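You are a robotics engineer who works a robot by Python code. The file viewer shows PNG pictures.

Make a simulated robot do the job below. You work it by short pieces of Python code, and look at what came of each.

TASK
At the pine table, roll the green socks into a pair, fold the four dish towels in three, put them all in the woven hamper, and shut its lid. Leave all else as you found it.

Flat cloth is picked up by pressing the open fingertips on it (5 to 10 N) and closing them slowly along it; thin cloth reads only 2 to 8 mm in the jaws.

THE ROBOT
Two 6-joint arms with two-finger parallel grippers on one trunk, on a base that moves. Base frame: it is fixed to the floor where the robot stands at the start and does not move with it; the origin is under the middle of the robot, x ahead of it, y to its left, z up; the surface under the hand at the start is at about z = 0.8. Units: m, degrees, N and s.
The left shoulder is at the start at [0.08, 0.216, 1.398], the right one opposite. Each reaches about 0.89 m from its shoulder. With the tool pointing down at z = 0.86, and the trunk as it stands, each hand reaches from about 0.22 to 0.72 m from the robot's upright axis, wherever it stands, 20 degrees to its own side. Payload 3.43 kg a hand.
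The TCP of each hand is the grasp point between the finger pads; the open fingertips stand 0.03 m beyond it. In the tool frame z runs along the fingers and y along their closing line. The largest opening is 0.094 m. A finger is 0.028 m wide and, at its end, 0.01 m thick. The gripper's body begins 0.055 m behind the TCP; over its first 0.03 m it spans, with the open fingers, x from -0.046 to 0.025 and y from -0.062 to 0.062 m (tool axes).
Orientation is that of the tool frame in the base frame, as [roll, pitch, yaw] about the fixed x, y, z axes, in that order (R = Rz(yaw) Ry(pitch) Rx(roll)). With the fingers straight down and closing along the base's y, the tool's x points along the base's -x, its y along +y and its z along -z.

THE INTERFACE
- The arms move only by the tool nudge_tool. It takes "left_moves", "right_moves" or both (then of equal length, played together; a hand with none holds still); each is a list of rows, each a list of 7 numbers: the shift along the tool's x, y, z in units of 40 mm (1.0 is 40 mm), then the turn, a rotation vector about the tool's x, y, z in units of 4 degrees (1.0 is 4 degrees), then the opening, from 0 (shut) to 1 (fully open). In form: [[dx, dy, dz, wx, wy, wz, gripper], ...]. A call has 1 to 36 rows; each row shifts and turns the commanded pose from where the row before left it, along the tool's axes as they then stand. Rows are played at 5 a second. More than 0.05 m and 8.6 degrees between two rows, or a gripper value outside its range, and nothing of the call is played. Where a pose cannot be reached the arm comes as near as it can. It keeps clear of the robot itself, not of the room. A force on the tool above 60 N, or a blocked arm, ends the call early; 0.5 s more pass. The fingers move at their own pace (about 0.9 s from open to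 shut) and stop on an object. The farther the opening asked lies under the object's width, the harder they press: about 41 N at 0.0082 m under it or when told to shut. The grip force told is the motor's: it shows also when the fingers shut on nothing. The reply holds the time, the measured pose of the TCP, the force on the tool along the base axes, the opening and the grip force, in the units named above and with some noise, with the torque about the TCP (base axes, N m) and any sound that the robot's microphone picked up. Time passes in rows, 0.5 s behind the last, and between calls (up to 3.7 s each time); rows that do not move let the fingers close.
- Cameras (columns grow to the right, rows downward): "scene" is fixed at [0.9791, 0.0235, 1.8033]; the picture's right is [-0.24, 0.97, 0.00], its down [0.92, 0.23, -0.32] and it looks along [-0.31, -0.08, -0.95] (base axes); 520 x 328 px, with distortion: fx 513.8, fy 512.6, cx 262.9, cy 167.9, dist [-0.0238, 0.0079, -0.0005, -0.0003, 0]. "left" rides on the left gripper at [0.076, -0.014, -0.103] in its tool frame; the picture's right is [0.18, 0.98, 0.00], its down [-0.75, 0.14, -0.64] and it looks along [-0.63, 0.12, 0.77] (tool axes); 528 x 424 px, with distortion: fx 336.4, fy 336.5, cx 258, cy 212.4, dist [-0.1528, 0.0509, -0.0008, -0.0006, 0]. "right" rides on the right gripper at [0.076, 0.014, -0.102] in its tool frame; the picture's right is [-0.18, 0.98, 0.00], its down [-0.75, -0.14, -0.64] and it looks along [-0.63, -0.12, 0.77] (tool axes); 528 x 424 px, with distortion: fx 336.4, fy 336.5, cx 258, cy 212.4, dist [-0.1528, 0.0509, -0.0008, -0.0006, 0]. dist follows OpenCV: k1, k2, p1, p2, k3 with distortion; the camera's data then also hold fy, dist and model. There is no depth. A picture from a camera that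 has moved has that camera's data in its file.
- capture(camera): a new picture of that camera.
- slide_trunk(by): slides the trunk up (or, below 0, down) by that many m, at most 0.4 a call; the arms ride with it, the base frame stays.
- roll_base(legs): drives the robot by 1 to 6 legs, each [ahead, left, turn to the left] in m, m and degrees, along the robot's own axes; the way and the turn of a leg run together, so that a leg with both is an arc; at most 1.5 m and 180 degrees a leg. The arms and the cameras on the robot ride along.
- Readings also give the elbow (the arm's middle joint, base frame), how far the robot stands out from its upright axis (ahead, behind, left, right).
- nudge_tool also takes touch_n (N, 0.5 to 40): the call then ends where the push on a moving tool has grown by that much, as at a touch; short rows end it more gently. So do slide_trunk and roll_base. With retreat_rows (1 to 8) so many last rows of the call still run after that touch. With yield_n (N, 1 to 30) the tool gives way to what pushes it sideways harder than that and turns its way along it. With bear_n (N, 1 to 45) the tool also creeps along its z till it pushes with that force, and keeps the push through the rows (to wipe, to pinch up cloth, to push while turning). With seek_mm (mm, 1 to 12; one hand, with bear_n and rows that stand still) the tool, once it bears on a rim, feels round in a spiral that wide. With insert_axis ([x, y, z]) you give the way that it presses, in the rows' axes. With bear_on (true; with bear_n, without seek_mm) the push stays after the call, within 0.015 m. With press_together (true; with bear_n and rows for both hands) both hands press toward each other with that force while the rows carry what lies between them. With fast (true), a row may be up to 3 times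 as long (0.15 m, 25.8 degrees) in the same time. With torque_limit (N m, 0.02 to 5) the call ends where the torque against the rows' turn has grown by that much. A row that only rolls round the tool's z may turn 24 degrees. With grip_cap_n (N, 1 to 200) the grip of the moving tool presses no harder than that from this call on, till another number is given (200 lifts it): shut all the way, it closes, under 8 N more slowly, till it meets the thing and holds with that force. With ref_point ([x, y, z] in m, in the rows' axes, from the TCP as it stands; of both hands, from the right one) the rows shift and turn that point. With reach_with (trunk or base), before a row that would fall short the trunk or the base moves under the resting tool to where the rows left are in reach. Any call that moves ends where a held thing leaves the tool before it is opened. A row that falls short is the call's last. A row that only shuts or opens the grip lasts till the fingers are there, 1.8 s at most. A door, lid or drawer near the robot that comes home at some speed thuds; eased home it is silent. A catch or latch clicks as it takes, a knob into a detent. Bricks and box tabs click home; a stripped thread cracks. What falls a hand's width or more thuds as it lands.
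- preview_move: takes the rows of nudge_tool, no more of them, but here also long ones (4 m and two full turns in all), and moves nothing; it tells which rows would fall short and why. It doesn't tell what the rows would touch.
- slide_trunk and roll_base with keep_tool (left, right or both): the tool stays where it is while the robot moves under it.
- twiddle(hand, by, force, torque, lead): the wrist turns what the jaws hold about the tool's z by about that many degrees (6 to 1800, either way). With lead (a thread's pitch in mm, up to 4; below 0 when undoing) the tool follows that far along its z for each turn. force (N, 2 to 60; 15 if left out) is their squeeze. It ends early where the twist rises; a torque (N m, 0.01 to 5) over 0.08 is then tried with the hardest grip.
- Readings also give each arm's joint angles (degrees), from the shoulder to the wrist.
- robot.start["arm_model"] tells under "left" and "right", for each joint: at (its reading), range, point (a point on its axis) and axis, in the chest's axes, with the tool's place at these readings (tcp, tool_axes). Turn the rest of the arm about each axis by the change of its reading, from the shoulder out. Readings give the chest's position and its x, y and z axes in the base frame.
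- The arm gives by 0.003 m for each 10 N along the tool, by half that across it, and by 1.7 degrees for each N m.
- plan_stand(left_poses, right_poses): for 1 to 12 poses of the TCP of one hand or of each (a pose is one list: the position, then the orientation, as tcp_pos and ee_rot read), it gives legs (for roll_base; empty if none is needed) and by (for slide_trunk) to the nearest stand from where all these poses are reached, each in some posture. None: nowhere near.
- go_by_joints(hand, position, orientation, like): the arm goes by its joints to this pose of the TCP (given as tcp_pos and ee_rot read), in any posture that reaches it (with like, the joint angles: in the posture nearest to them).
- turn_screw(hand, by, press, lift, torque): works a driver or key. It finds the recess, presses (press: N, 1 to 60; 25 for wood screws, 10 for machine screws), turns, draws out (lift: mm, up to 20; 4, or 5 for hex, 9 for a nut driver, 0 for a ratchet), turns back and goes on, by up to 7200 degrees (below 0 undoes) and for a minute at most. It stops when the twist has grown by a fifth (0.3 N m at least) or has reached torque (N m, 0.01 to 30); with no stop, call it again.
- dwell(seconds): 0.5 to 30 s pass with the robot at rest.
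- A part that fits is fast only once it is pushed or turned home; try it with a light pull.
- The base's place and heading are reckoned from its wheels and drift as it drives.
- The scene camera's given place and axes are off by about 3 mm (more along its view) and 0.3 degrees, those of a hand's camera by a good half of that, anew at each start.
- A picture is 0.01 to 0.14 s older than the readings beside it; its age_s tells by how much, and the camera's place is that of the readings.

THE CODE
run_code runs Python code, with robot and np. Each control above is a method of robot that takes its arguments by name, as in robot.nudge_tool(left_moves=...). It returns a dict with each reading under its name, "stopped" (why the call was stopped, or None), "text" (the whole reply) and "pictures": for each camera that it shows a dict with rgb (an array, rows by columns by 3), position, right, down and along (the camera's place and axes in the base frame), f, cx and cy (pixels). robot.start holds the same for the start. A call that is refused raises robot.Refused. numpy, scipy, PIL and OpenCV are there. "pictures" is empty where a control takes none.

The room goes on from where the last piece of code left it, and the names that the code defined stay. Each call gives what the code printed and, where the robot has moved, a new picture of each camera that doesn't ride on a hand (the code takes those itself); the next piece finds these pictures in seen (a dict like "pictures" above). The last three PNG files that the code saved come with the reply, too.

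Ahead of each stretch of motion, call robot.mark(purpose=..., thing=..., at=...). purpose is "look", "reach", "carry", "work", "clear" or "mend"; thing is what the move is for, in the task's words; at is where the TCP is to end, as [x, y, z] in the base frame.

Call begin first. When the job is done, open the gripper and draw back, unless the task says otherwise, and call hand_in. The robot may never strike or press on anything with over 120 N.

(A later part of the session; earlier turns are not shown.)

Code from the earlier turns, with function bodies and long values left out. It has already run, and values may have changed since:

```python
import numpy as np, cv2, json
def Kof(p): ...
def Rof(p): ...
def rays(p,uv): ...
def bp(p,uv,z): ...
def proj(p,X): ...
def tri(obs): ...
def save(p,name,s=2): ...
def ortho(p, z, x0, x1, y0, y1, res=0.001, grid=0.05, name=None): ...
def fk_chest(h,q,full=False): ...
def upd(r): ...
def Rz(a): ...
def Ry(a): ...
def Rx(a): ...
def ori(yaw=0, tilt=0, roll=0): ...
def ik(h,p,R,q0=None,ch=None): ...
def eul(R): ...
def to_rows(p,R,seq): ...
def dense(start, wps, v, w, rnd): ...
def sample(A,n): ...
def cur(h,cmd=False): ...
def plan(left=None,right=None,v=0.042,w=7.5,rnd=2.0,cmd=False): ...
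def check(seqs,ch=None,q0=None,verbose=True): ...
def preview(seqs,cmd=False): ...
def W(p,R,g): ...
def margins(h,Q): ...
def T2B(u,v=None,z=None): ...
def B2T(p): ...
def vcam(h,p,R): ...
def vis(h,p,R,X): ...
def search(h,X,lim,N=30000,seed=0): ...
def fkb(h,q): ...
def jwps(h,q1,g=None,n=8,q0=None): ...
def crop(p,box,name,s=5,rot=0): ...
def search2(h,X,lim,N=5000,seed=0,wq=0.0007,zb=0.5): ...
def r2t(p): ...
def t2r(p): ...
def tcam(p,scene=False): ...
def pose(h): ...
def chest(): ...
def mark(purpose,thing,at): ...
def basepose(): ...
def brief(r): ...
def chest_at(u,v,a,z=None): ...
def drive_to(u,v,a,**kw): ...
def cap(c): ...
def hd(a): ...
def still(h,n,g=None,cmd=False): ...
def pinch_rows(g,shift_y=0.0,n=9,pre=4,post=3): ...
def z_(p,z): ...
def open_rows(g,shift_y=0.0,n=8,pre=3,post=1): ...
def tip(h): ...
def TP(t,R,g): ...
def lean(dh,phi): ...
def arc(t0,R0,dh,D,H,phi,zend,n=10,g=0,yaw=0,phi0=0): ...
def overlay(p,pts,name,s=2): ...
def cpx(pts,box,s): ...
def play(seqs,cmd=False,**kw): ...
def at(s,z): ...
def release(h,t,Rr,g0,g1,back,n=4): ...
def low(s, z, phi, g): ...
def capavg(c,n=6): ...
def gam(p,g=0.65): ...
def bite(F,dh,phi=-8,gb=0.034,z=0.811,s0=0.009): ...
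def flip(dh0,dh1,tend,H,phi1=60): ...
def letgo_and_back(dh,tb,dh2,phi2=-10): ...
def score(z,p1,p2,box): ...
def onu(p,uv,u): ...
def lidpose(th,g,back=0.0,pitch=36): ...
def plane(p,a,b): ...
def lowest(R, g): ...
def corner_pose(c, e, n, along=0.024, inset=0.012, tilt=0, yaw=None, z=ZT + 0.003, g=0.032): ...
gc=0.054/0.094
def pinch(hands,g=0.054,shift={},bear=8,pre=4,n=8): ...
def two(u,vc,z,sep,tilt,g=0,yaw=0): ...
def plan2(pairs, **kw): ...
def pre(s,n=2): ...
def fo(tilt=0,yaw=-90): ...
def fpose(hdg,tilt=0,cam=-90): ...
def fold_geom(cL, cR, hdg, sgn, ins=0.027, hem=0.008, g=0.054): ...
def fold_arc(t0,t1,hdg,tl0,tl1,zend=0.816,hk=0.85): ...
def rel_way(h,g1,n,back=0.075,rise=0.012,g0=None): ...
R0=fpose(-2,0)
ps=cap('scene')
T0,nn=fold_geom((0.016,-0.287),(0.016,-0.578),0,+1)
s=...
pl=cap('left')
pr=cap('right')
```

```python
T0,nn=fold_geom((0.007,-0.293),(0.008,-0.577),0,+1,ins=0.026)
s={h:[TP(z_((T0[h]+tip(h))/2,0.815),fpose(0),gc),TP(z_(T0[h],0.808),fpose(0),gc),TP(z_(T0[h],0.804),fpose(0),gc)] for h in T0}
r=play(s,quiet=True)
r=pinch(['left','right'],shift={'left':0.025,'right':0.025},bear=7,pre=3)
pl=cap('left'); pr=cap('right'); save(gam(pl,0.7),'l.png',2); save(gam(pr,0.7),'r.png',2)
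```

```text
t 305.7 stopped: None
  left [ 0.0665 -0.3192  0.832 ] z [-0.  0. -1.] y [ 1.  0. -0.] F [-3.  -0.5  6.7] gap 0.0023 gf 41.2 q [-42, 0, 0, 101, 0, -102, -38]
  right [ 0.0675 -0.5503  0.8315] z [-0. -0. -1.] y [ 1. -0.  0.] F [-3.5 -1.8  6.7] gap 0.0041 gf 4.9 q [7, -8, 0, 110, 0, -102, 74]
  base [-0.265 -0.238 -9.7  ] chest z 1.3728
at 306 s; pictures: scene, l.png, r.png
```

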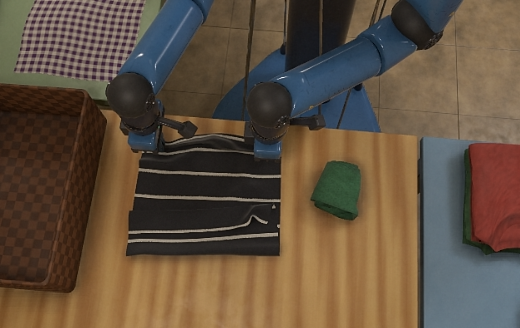

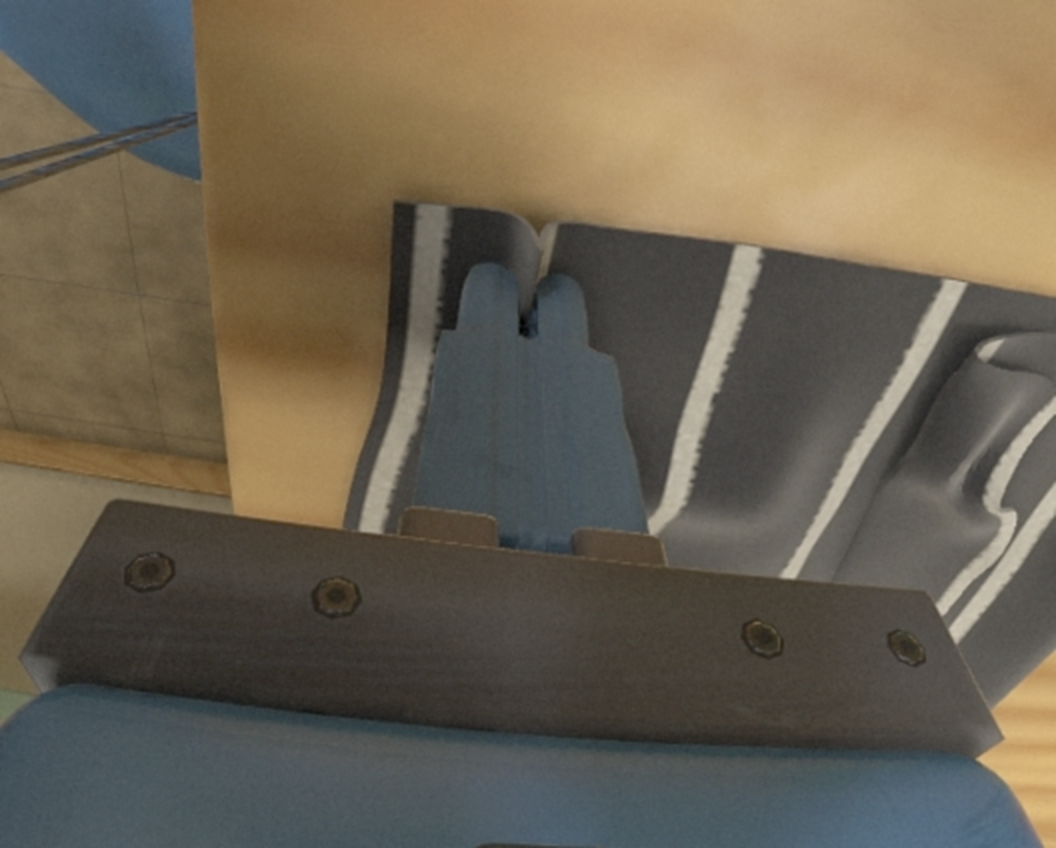

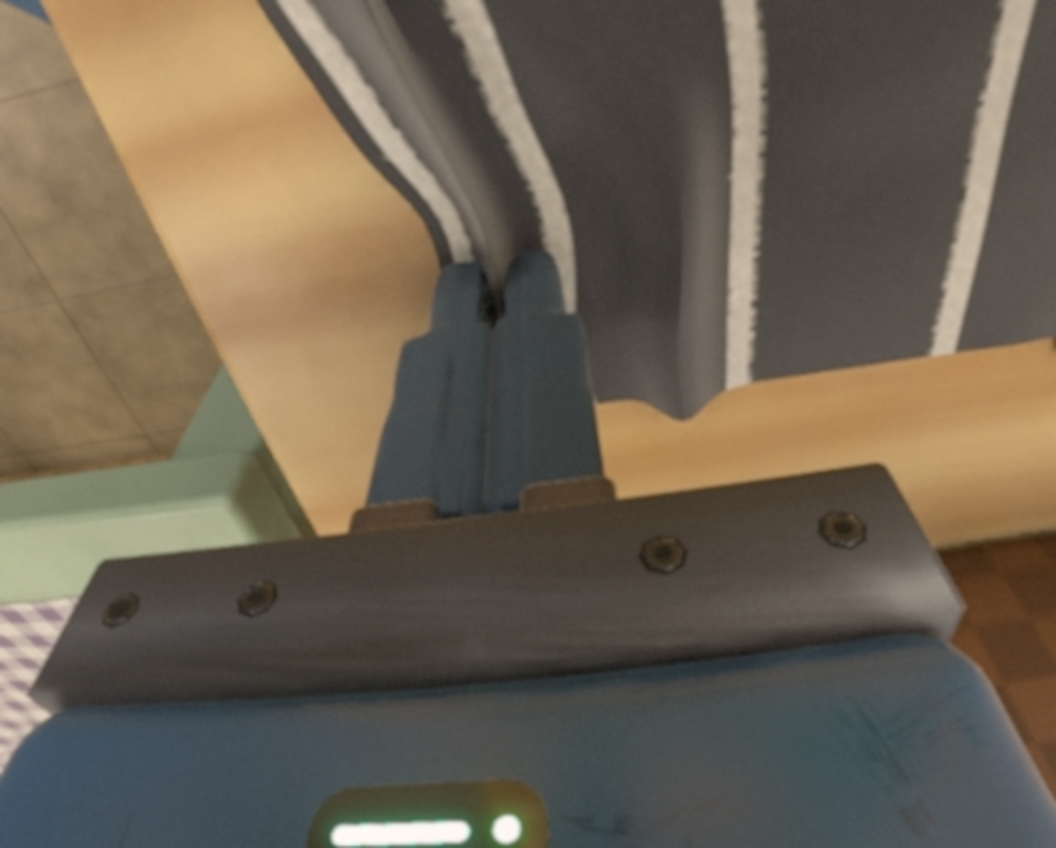

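```python
def pair(u,z,tilt,vc=-0.44,sep=0.237,dz=0.0,du=0.0,hdg=0,g=0):
    e=hd(hdg+90); c=np.array([u,vc,z])
    return TP(c+e*sep/2,fpose(hdg,tilt),g),TP(c-e*sep/2+[0,0,dz]+hd(hdg)*du,fpose(hdg,tilt),g)
mark('mend','black dish towel',[0.41,-0.558,1.23])
s=pre(plan2([pair(0.085,0.85,8,-0.435,0.233,0.005),pair(0.16,0.96,28,-0.437,0.236,0.012),pair(0.29,1.10,42,dz=0.012),pair(0.40,1.195,50,dz=0.012),pair(0.435,1.205,50,dz=0.012)],v=0.03,w=6,rnd=2),2); check(s)
r=play(s)
ps=cap('scene'); pl=cap('left'); pr=cap('right'); save(gam(pl,0.7),'l.png',2); save(gam(pr,0.7),'r.png',2); save(gam(ps,0.7),'s.png',2)
```

```text
left 23 rows; worst err 0.0000 at 5 qmin [ -44.   -0.    0.  100.  -29. -107.  -69.] qmax [-25.  42.   0. 121.   0. -97. -38.] end [-25.  42.   0. 100. -26. -97. -69.]
right 23 rows; worst err 0.0000 at 8 qmin [   1.   -9.    0.  101.   -0. -105.   73.] qmax [  8.  43.   0. 131.  10. -95.  84.] end [  1.  43.   0. 101.   9. -95.  84.]
t 310.8 stopped: None
  left [ 0.413  -0.3214  1.2219] z [ 0.77 -0.   -0.64] y [0.64 0.   0.77] F [ 1.  -3.7 -1.6] gap 0.0023 gf 40.8 q [-25, 42, 0, 100, -26, -96, -69]
  right [ 0.4128 -0.5607  1.2335] z [ 0.77  0.01 -0.64] y [ 0.64 -0.    0.77] F [-0.5 -0.8 -3.1] gap 0.0026 gf 40.5 q [2, 42, 0, 102, 9, -94, 84]
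  base [-0.265 -0.238 -9.7  ] chest z 1.3728
at 312 s; pictures: scene, l.png, r.png, s.png
```

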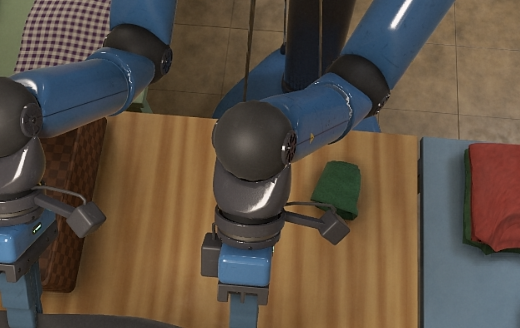

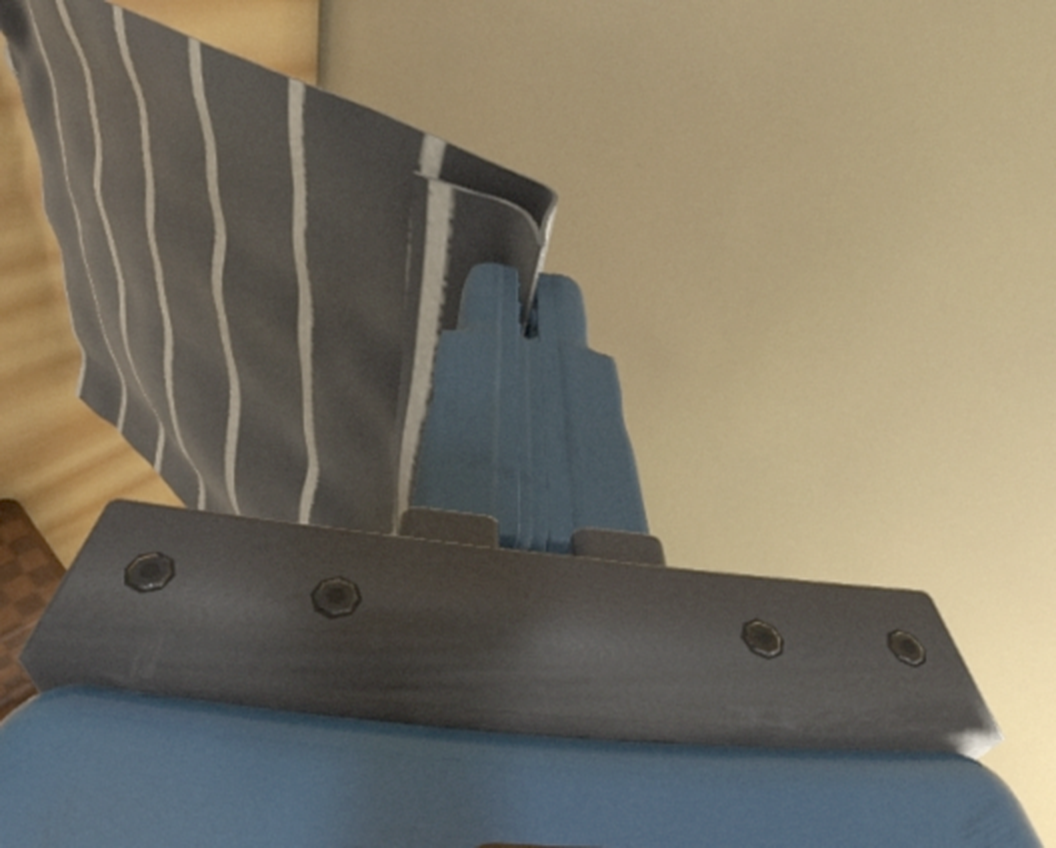

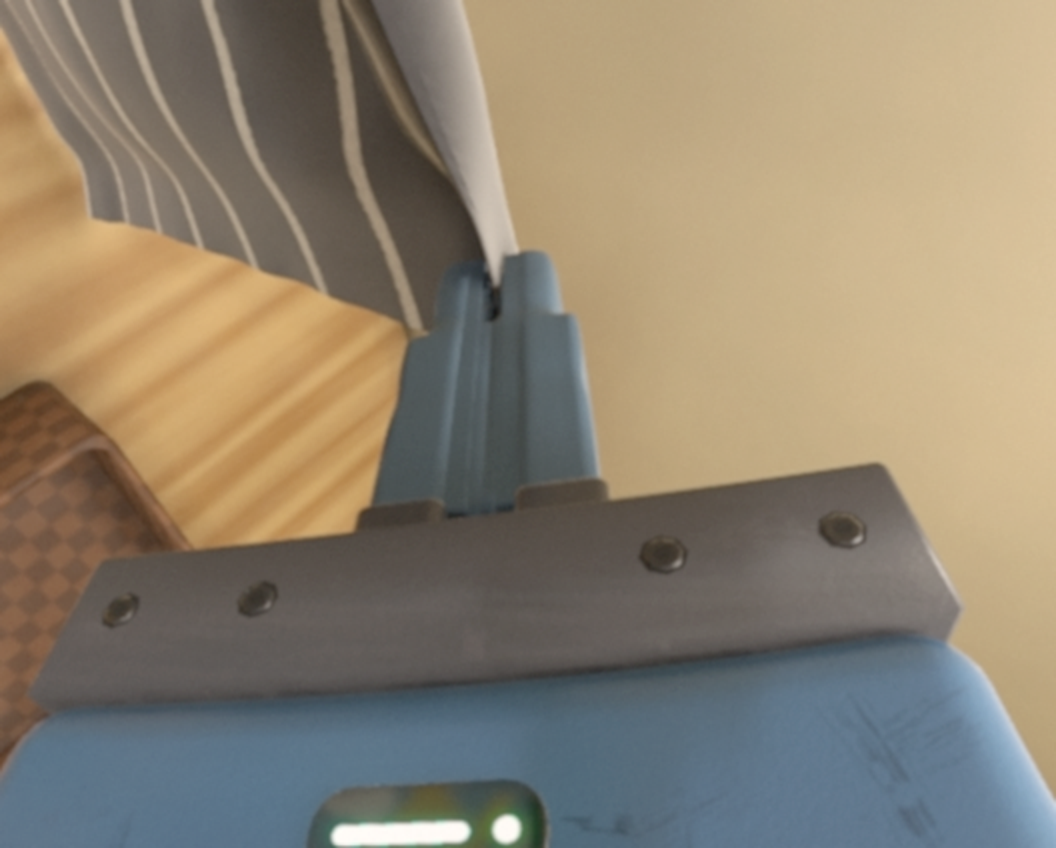

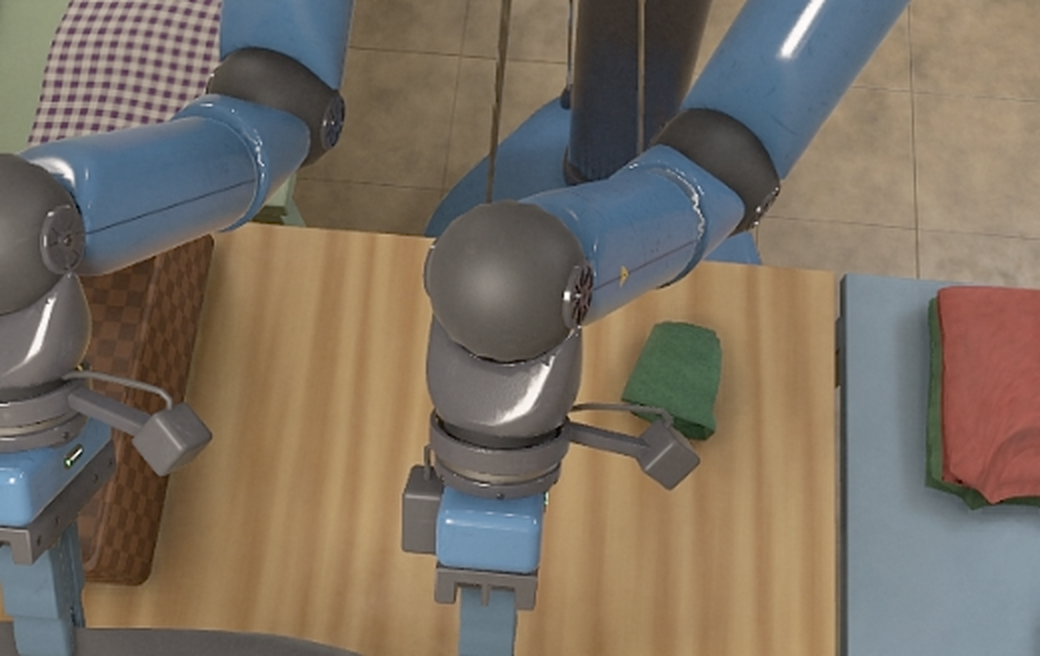

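```python
pl=cap('left'); pr=cap('right')
crop(gam(pl,0.7),(0,0,200,270),'l.png',4); crop(gam(pr,0.7),(0,0,260,200),'r.png',4)
print(tri([(pl,(40,198.5)),(pr,(45,109))]))
```

```text
(array([ 0.4457, -0.5827,  0.8398]), [0.005825201811939019, 0.005825201811939136])
at 313 s; pictures: l.png, r.png
```

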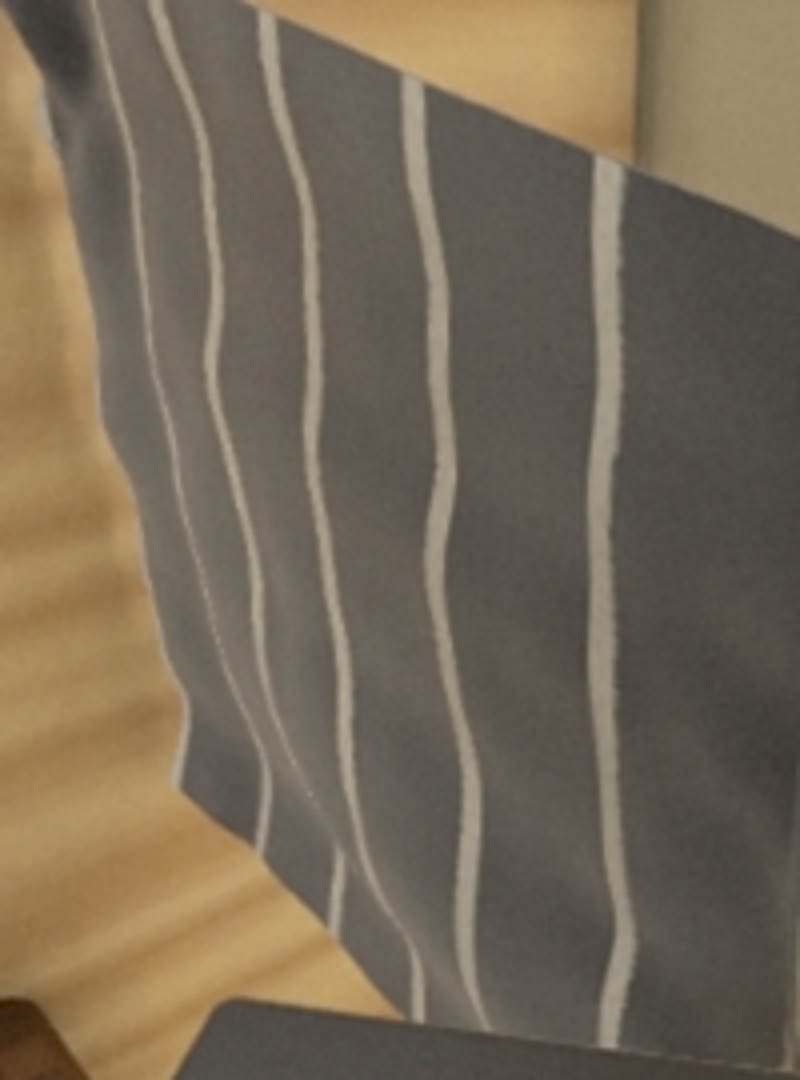

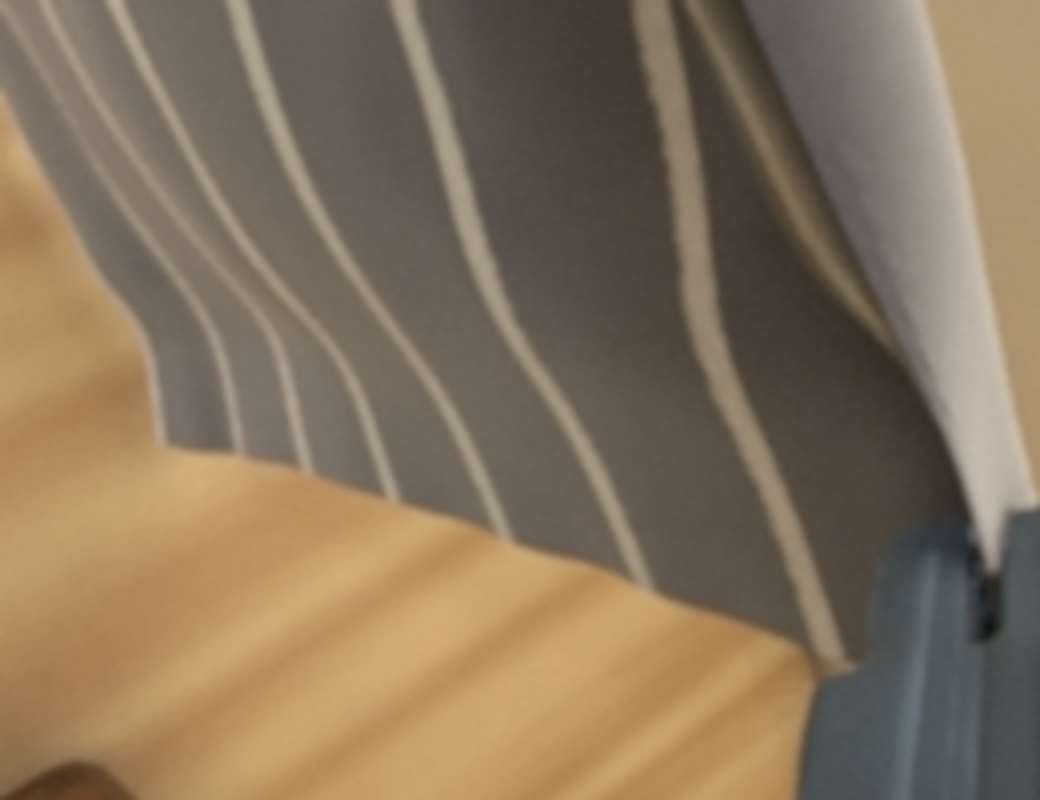

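```python
mark('work','black dish towel',[0.27,-0.558,1.07])
s=plan2([pair(0.43,1.183,48,dz=0.012),pair(0.281,1.034,30,dz=0.012)],v=0.018,w=6,rnd=2); check(s)
r=play(s)
ps=cap('scene'); pl=cap('left'); pr=cap('right'); save(gam(pl,0.7),'l.png',2); save(gam(pr,0.7),'r.png',2); ortho(gam(ps,0.6),0.803,0.1,0.47,-0.66,-0.2,0.0005,0.05,'o.png')
```

```text
left 15 rows; worst err 0.0000 at 14 qmin [ -32.   21.    0.  100.  -26. -109.  -69.] qmax [-25.  41.   0. 112. -21. -96. -59.] end [ -32.   21.    0.  112.  -21. -109.  -59.]
right 15 rows; worst err 0.0000 at 14 qmin [   1.   19.    0.  101.    7. -107.   80.] qmax [  4.  42.   0. 118.   9. -94.  83.] end [   4.   19.    0.  118.    7. -107.   80.]
t 316.5 stopped: None
  left [ 0.2649 -0.3212  1.0603] z [ 0.5  -0.   -0.87] y [0.87 0.   0.5 ] F [ 1.4 -2.   0.9] gap 0.0023 gf 41.0 q [-32, 21, 0, 112, -20, -109, -59]
  right [ 0.2663 -0.5585  1.0722] z [ 0.5  -0.   -0.87] y [0.87 0.   0.5 ] F [ 0.5 -0.3 -1.1] gap 0.0026 gf 40.8 q [4, 19, 0, 118, 7, -108, 80]
  base [-0.265 -0.238 -9.7  ] chest z 1.3728
at 317 s; pictures: scene, l.png, r.png, o.png
```

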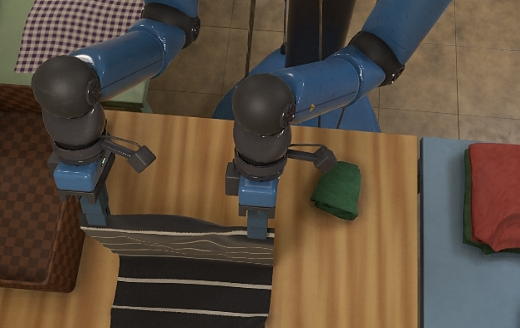

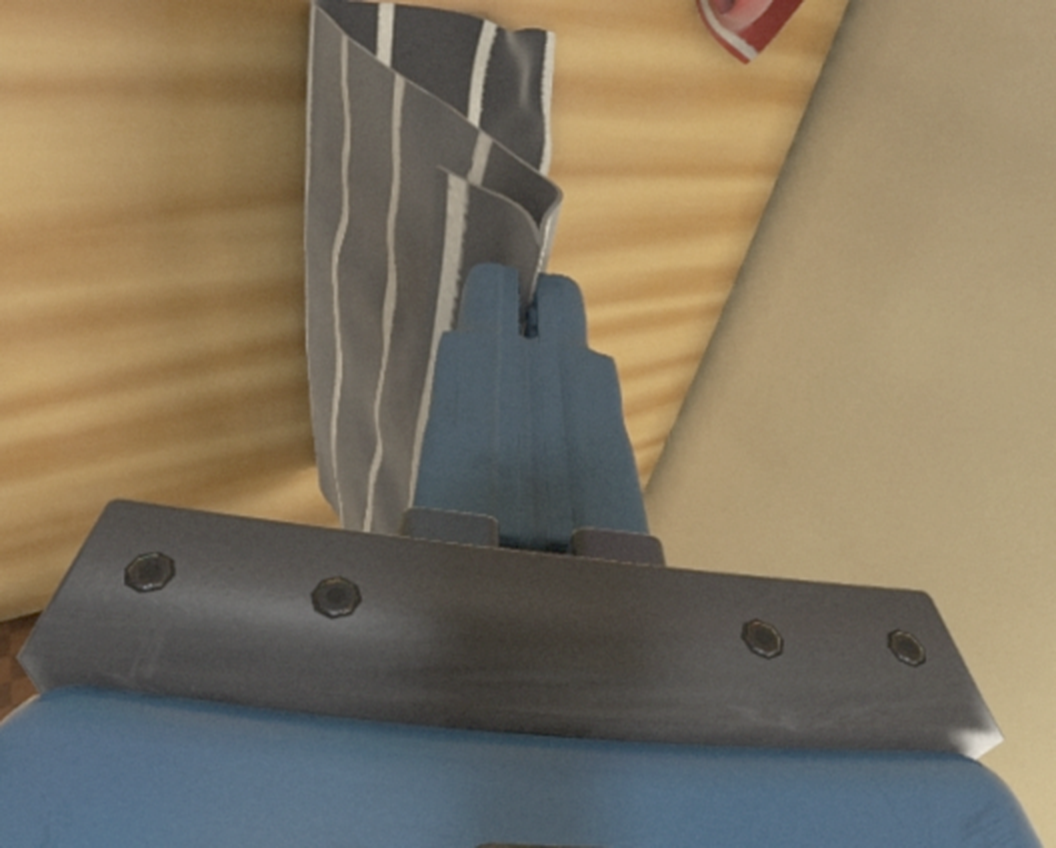

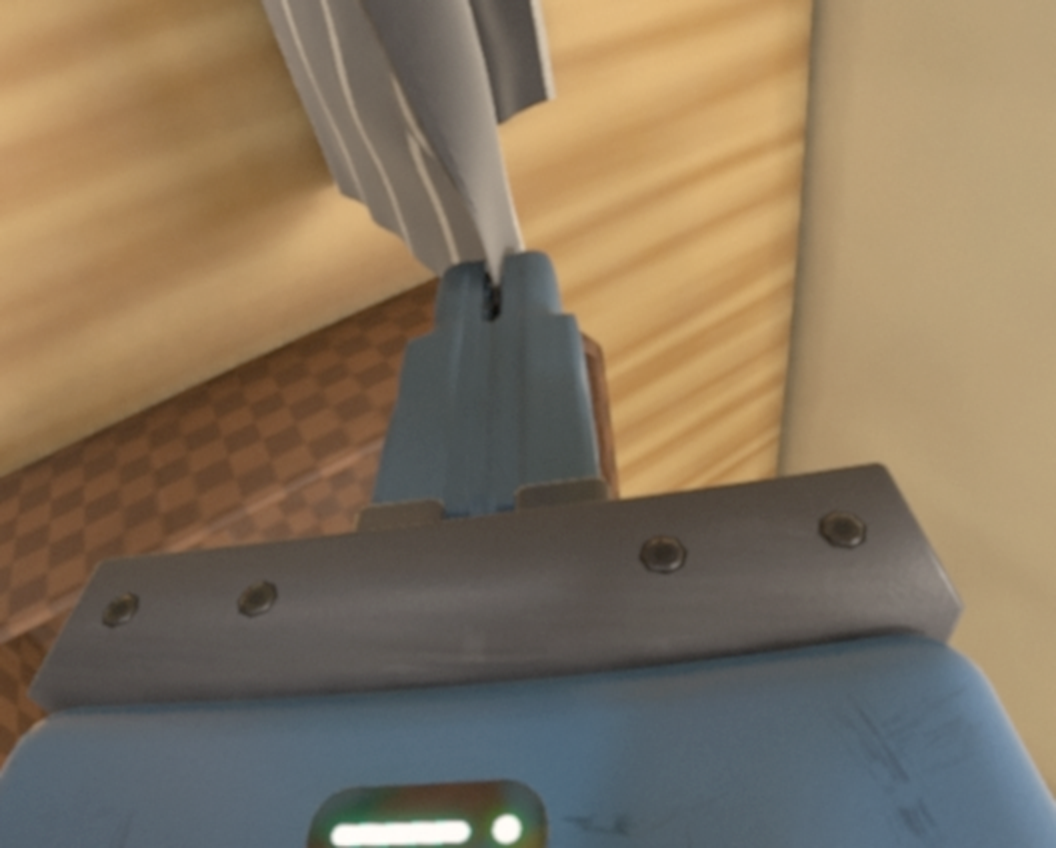

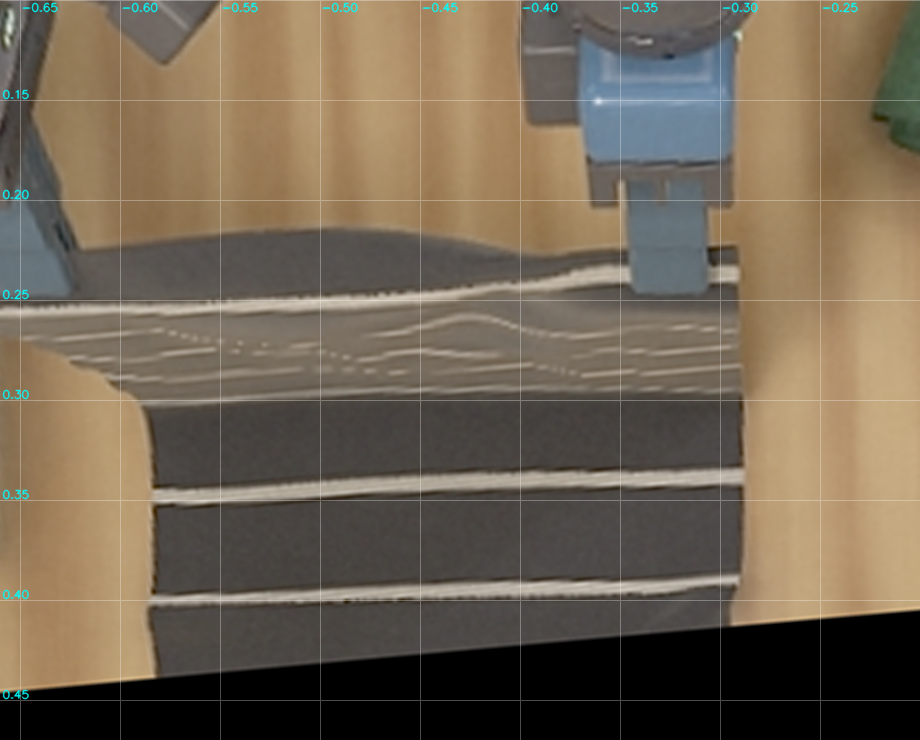

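```python
mark('work','black dish towel',[0.435,-0.558,0.93])
s=plan2([pair(0.442,0.891,20,dz=0.011,du=0.005)],v=0.018,w=6,rnd=2); check(s)
r=play(s)
ps=cap('scene'); pl=cap('left'); pr=cap('right'); save(gam(pl,0.7),'l.png',2); save(gam(pr,0.7),'r.png',2); ortho(gam(ps,0.6),0.803,0.1,0.47,-0.66,-0.2,0.0005,0.05,'o.png')
```

```text
left 15 rows; worst err 0.0000 at 13 qmin [ -32.   21.    0.   54.  -20. -108.  -61.] qmax [-19.  41.   0. 112. -10. -77. -59.] end [-19.  41.   0.  54. -10. -77. -61.]
right 15 rows; worst err 0.0000 at 11 qmin [  -1.   20.    0.   50.    3. -107.   80.] qmax [  4.  44.   0. 117.   7. -74.  81.] end [ -1.  44.   0.  50.   3. -74.  81.]
t 320.6 stopped: None
  left [ 0.4318 -0.321   0.9186] z [ 0.34  0.   -0.94] y [0.94 0.   0.34] F [ 0.2 -3.1  0.8] gap 0.0023 gf 41.0 q [-19, 41, 0, 54, -10, -77, -60]
  right [ 0.4363 -0.5584  0.9304] z [ 0.35  0.   -0.94] y [0.94 0.   0.35] F [-1.2 -0.  -0.9] gap 0.0026 gf 41.3 q [-1, 44, 0, 51, 4, -74, 80]
  base [-0.265 -0.238 -9.7  ] chest z 1.3728
at 321 s; pictures: scene, l.png, r.png, o.png
```

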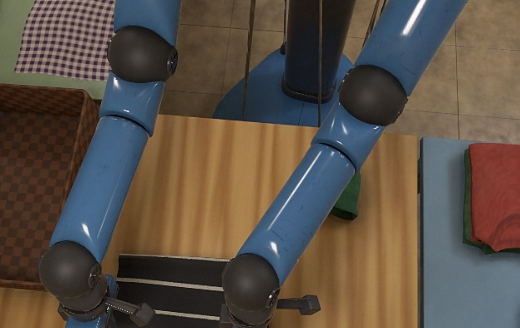

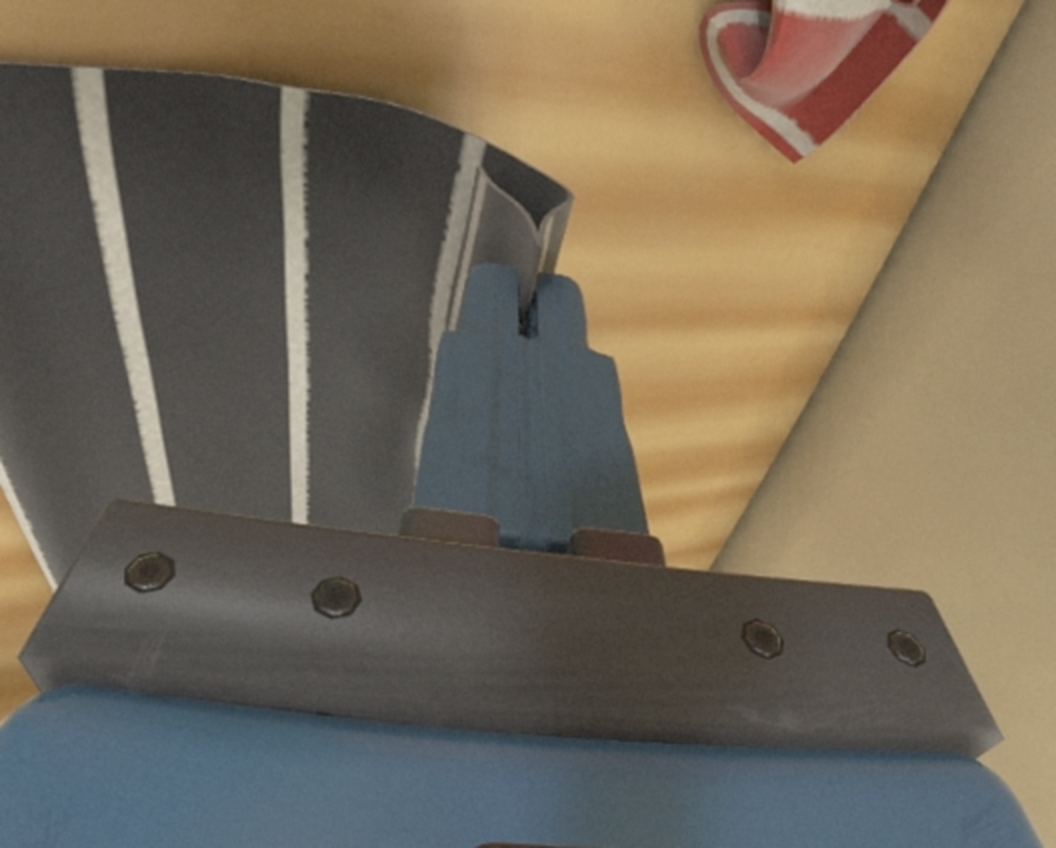

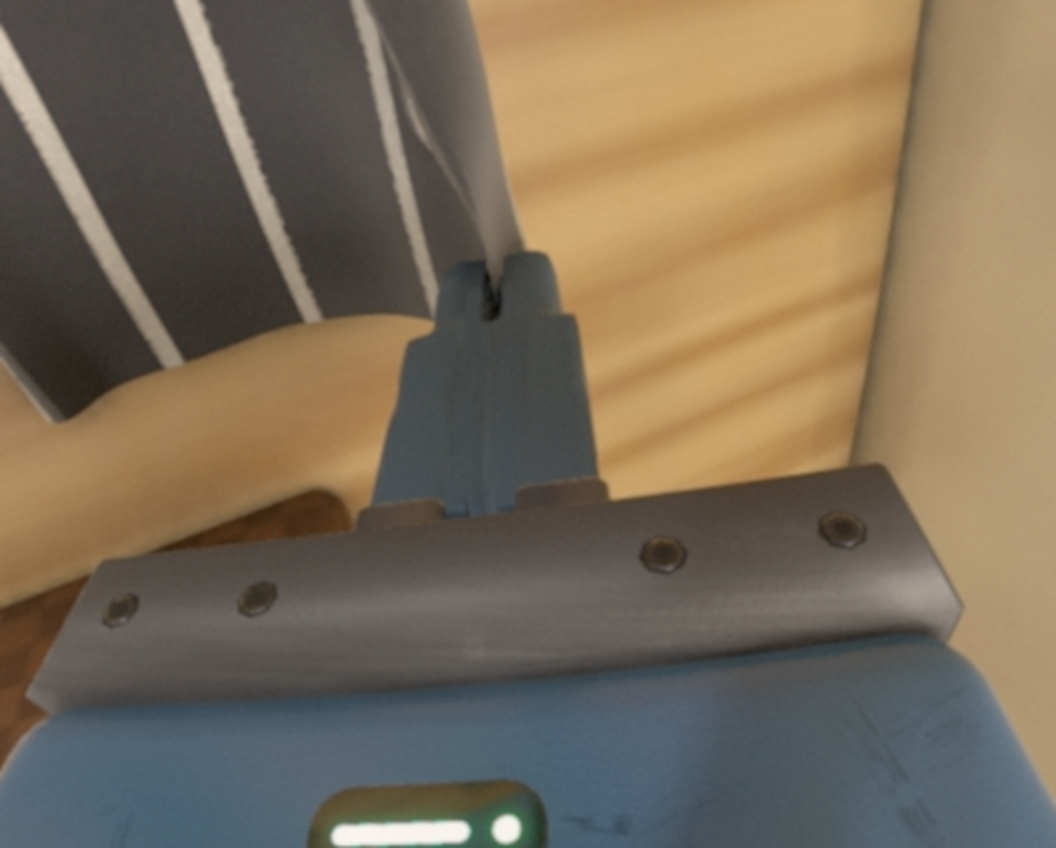

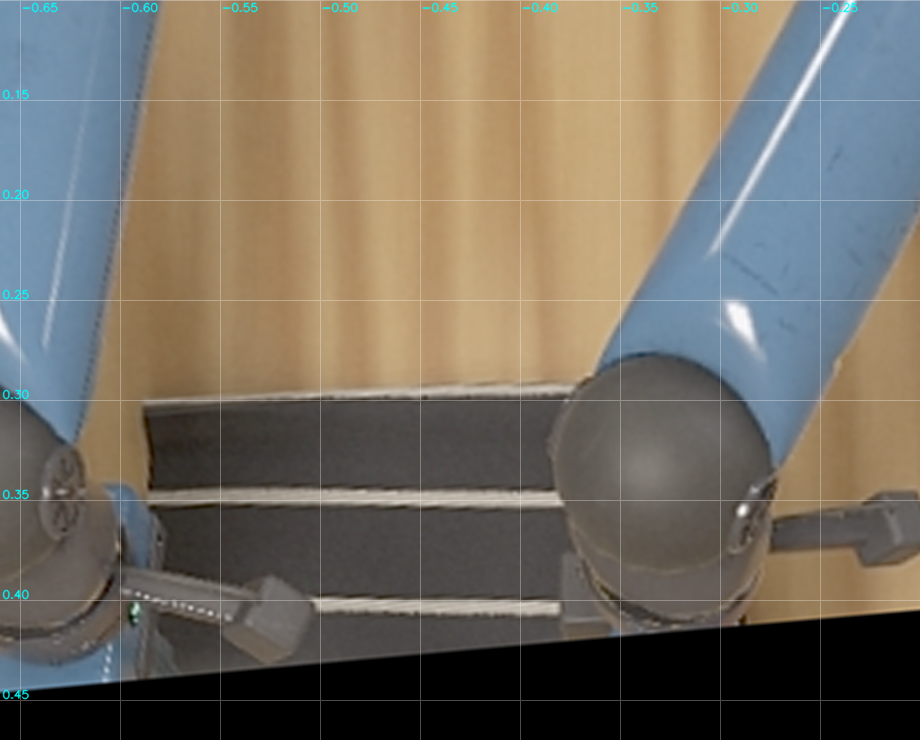

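```python
mark('work','black dish towel',[0.357,-0.558,0.84])
s=plan2([pair(0.432,0.879,17,dz=0.011,du=0.005),pair(0.385,0.832,5,dz=0.008,du=0.0),pair(0.364,0.8115,-0.5,dz=0.0,du=-0.007)],v=0.014,w=5,rnd=1.5); check(s)
r=play(s)
ps=cap('scene'); pl=cap('left'); pr=cap('right'); save(gam(pl,0.7),'l.png',2); save(gam(pr,0.7),'r.png',2); ortho(gam(ps,0.6),0.803,0.1,0.47,-0.66,-0.2,0.0005,0.05,'o.png')
```

```text
left 10 rows; worst err 0.0000 at 8 qmin [-19.  41.   0.  33.  -9. -80. -62.] qmax [-19.  46.   0.  53.   0. -77. -60.] end [-19.  46.   0.  33.   0. -79. -62.]
right 10 rows; worst err 0.0000 at 0 qmin [ -1.  44.   0.  31.  -0. -79.  81.] qmax [ -1.  46.   0.  49.   3. -75.  81.] end [ -1.  46.   0.  31.  -0. -78.  81.]
t 323.2 stopped: None
  left [ 0.3637 -0.3216  0.8419] z [-0.01 -0.   -1.  ] y [ 1.   -0.01 -0.01] F [-0.6 -0.1  1.7] gap 0.0023 gf 41.1 q [-19, 45, 0, 34, 0, -79, -62]
  right [ 0.3576 -0.5581  0.8418] z [-0.01 -0.   -1.  ] y [ 1.   -0.   -0.01] F [-1.7 -1.8  0.9] gap 0.0023 gf 41.3 q [-1, 46, 0, 32, 0, -78, 81]
  base [-0.265 -0.238 -9.7  ] chest z 1.3727
at 323 s; pictures: scene, l.png, r.png, o.png
```

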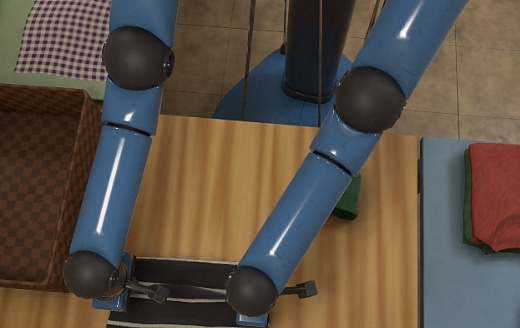

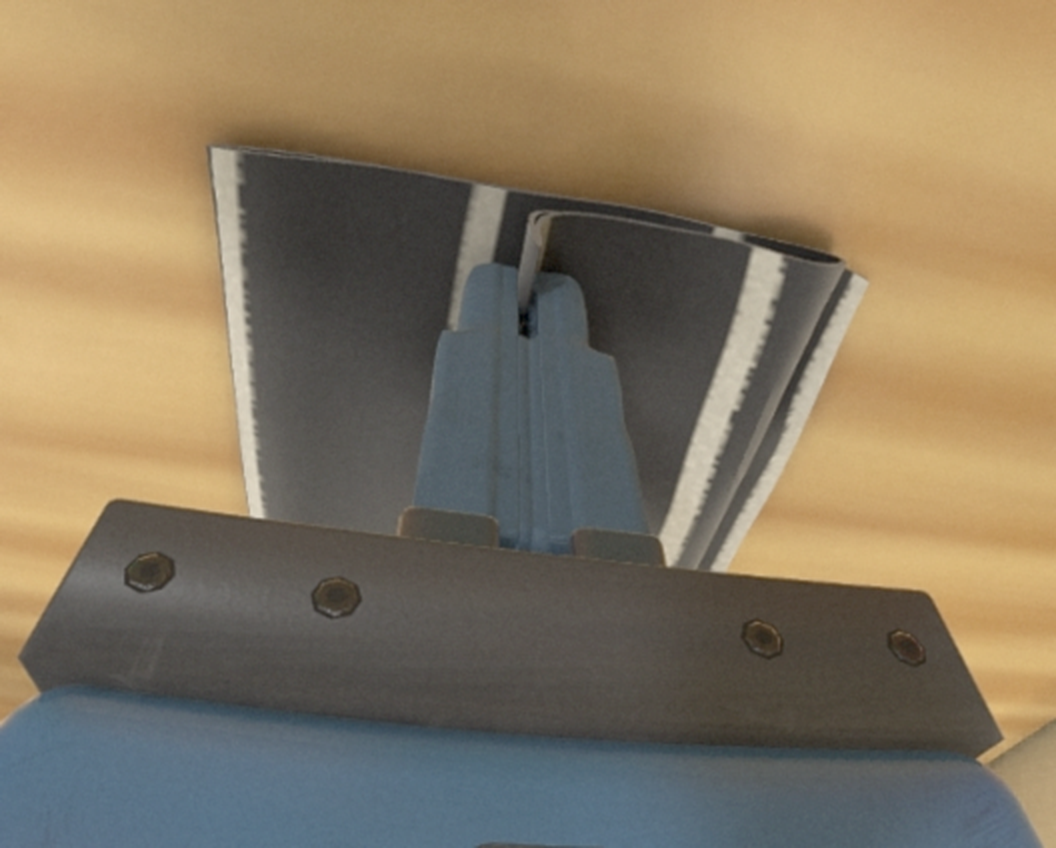

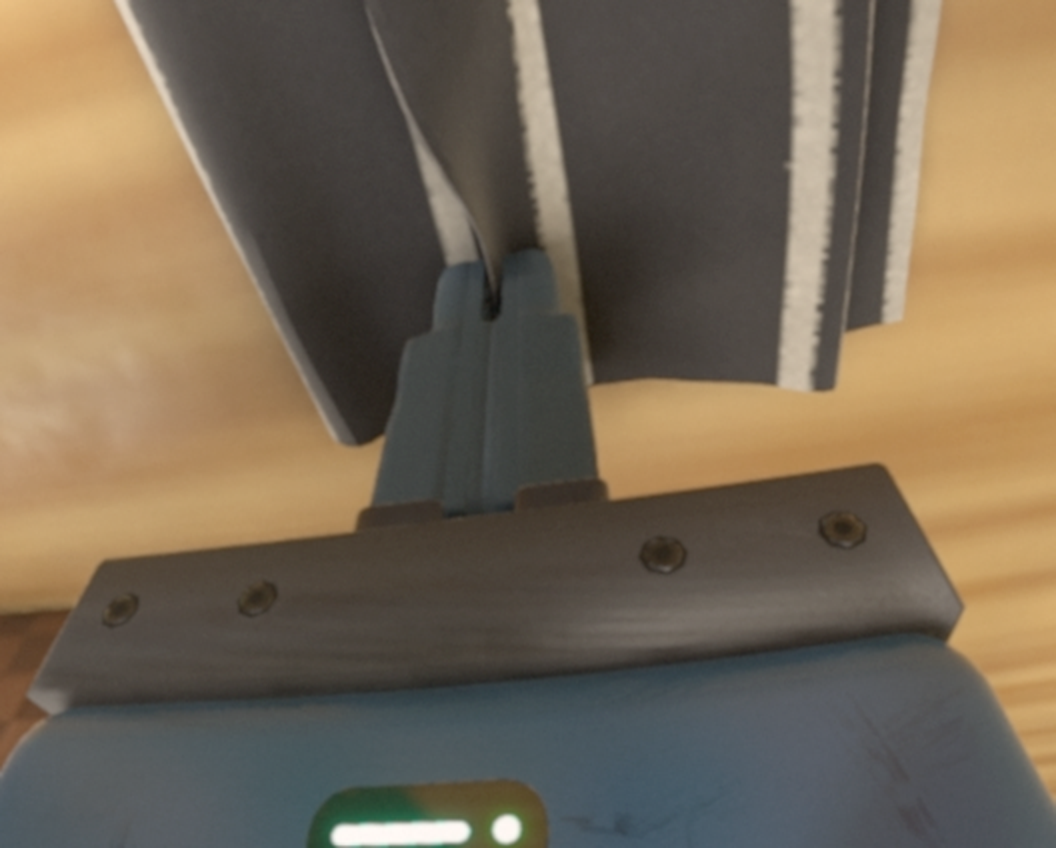

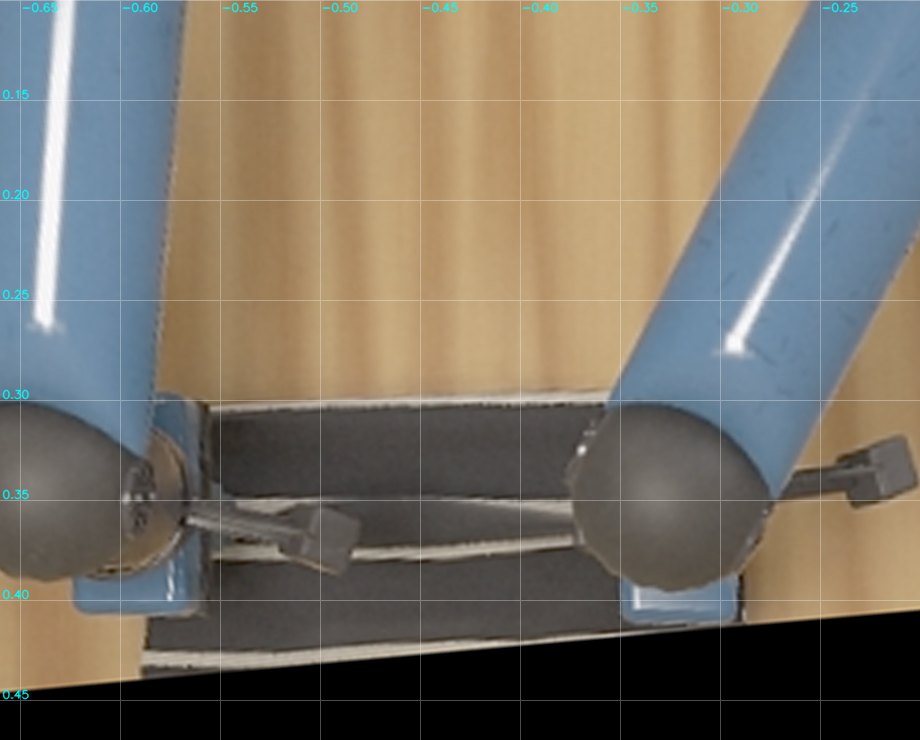

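```python
mark('mend','black dish towel',[0.355,-0.558,0.875])
s=plan2([pair(0.362,0.83,-3,dz=0.0,du=-0.007),pair(0.355,0.847,-5,dz=0.0,du=-0.007)],v=0.012,w=3,rnd=1); check(s)
r=play(s)
ps=cap('scene'); pl=cap('left'); pr=cap('right'); save(gam(pl,0.7),'l.png',2); save(gam(pr,0.7),'r.png',2); ortho(gam(ps,0.6),0.803,0.1,0.47,-0.66,-0.2,0.0005,0.05,'o.png')
```

```text
left 4 rows; worst err 0.0000 at 2 qmin [-19.  45.   0.  34.   1. -90. -62.] qmax [-18.  46.   0.  40.   2. -81. -62.] end [-18.  45.   0.  40.   2. -90. -62.]
right 4 rows; worst err 0.0000 at 1 qmin [ -1.  46.   0.  32.  -1. -89.  81.] qmax [ -1.  47.   0.  38.  -0. -80.  81.] end [ -1.  46.   0.  38.  -1. -89.  81.]
t 324.4 stopped: None
  left [ 0.3584 -0.3214  0.8771] z [-0.09 -0.   -1.  ] y [ 1.    0.   -0.09] F [ 0.5 -0.8 -1. ] gap 0.0023 gf 41.1 q [-18, 45, 0, 40, 2, -90, -62]
  right [ 0.3504 -0.5595  0.877 ] z [-0.08  0.01 -1.  ] y [ 1.   -0.   -0.08] F [-0.4 -1.5 -1.7] gap 0.0026 gf 40.4 q [0, 46, 0, 39, 0, -90, 81]
  base [-0.265 -0.238 -9.7  ] chest z 1.3728
at 325 s; pictures: scene, l.png, r.png, o.png
```

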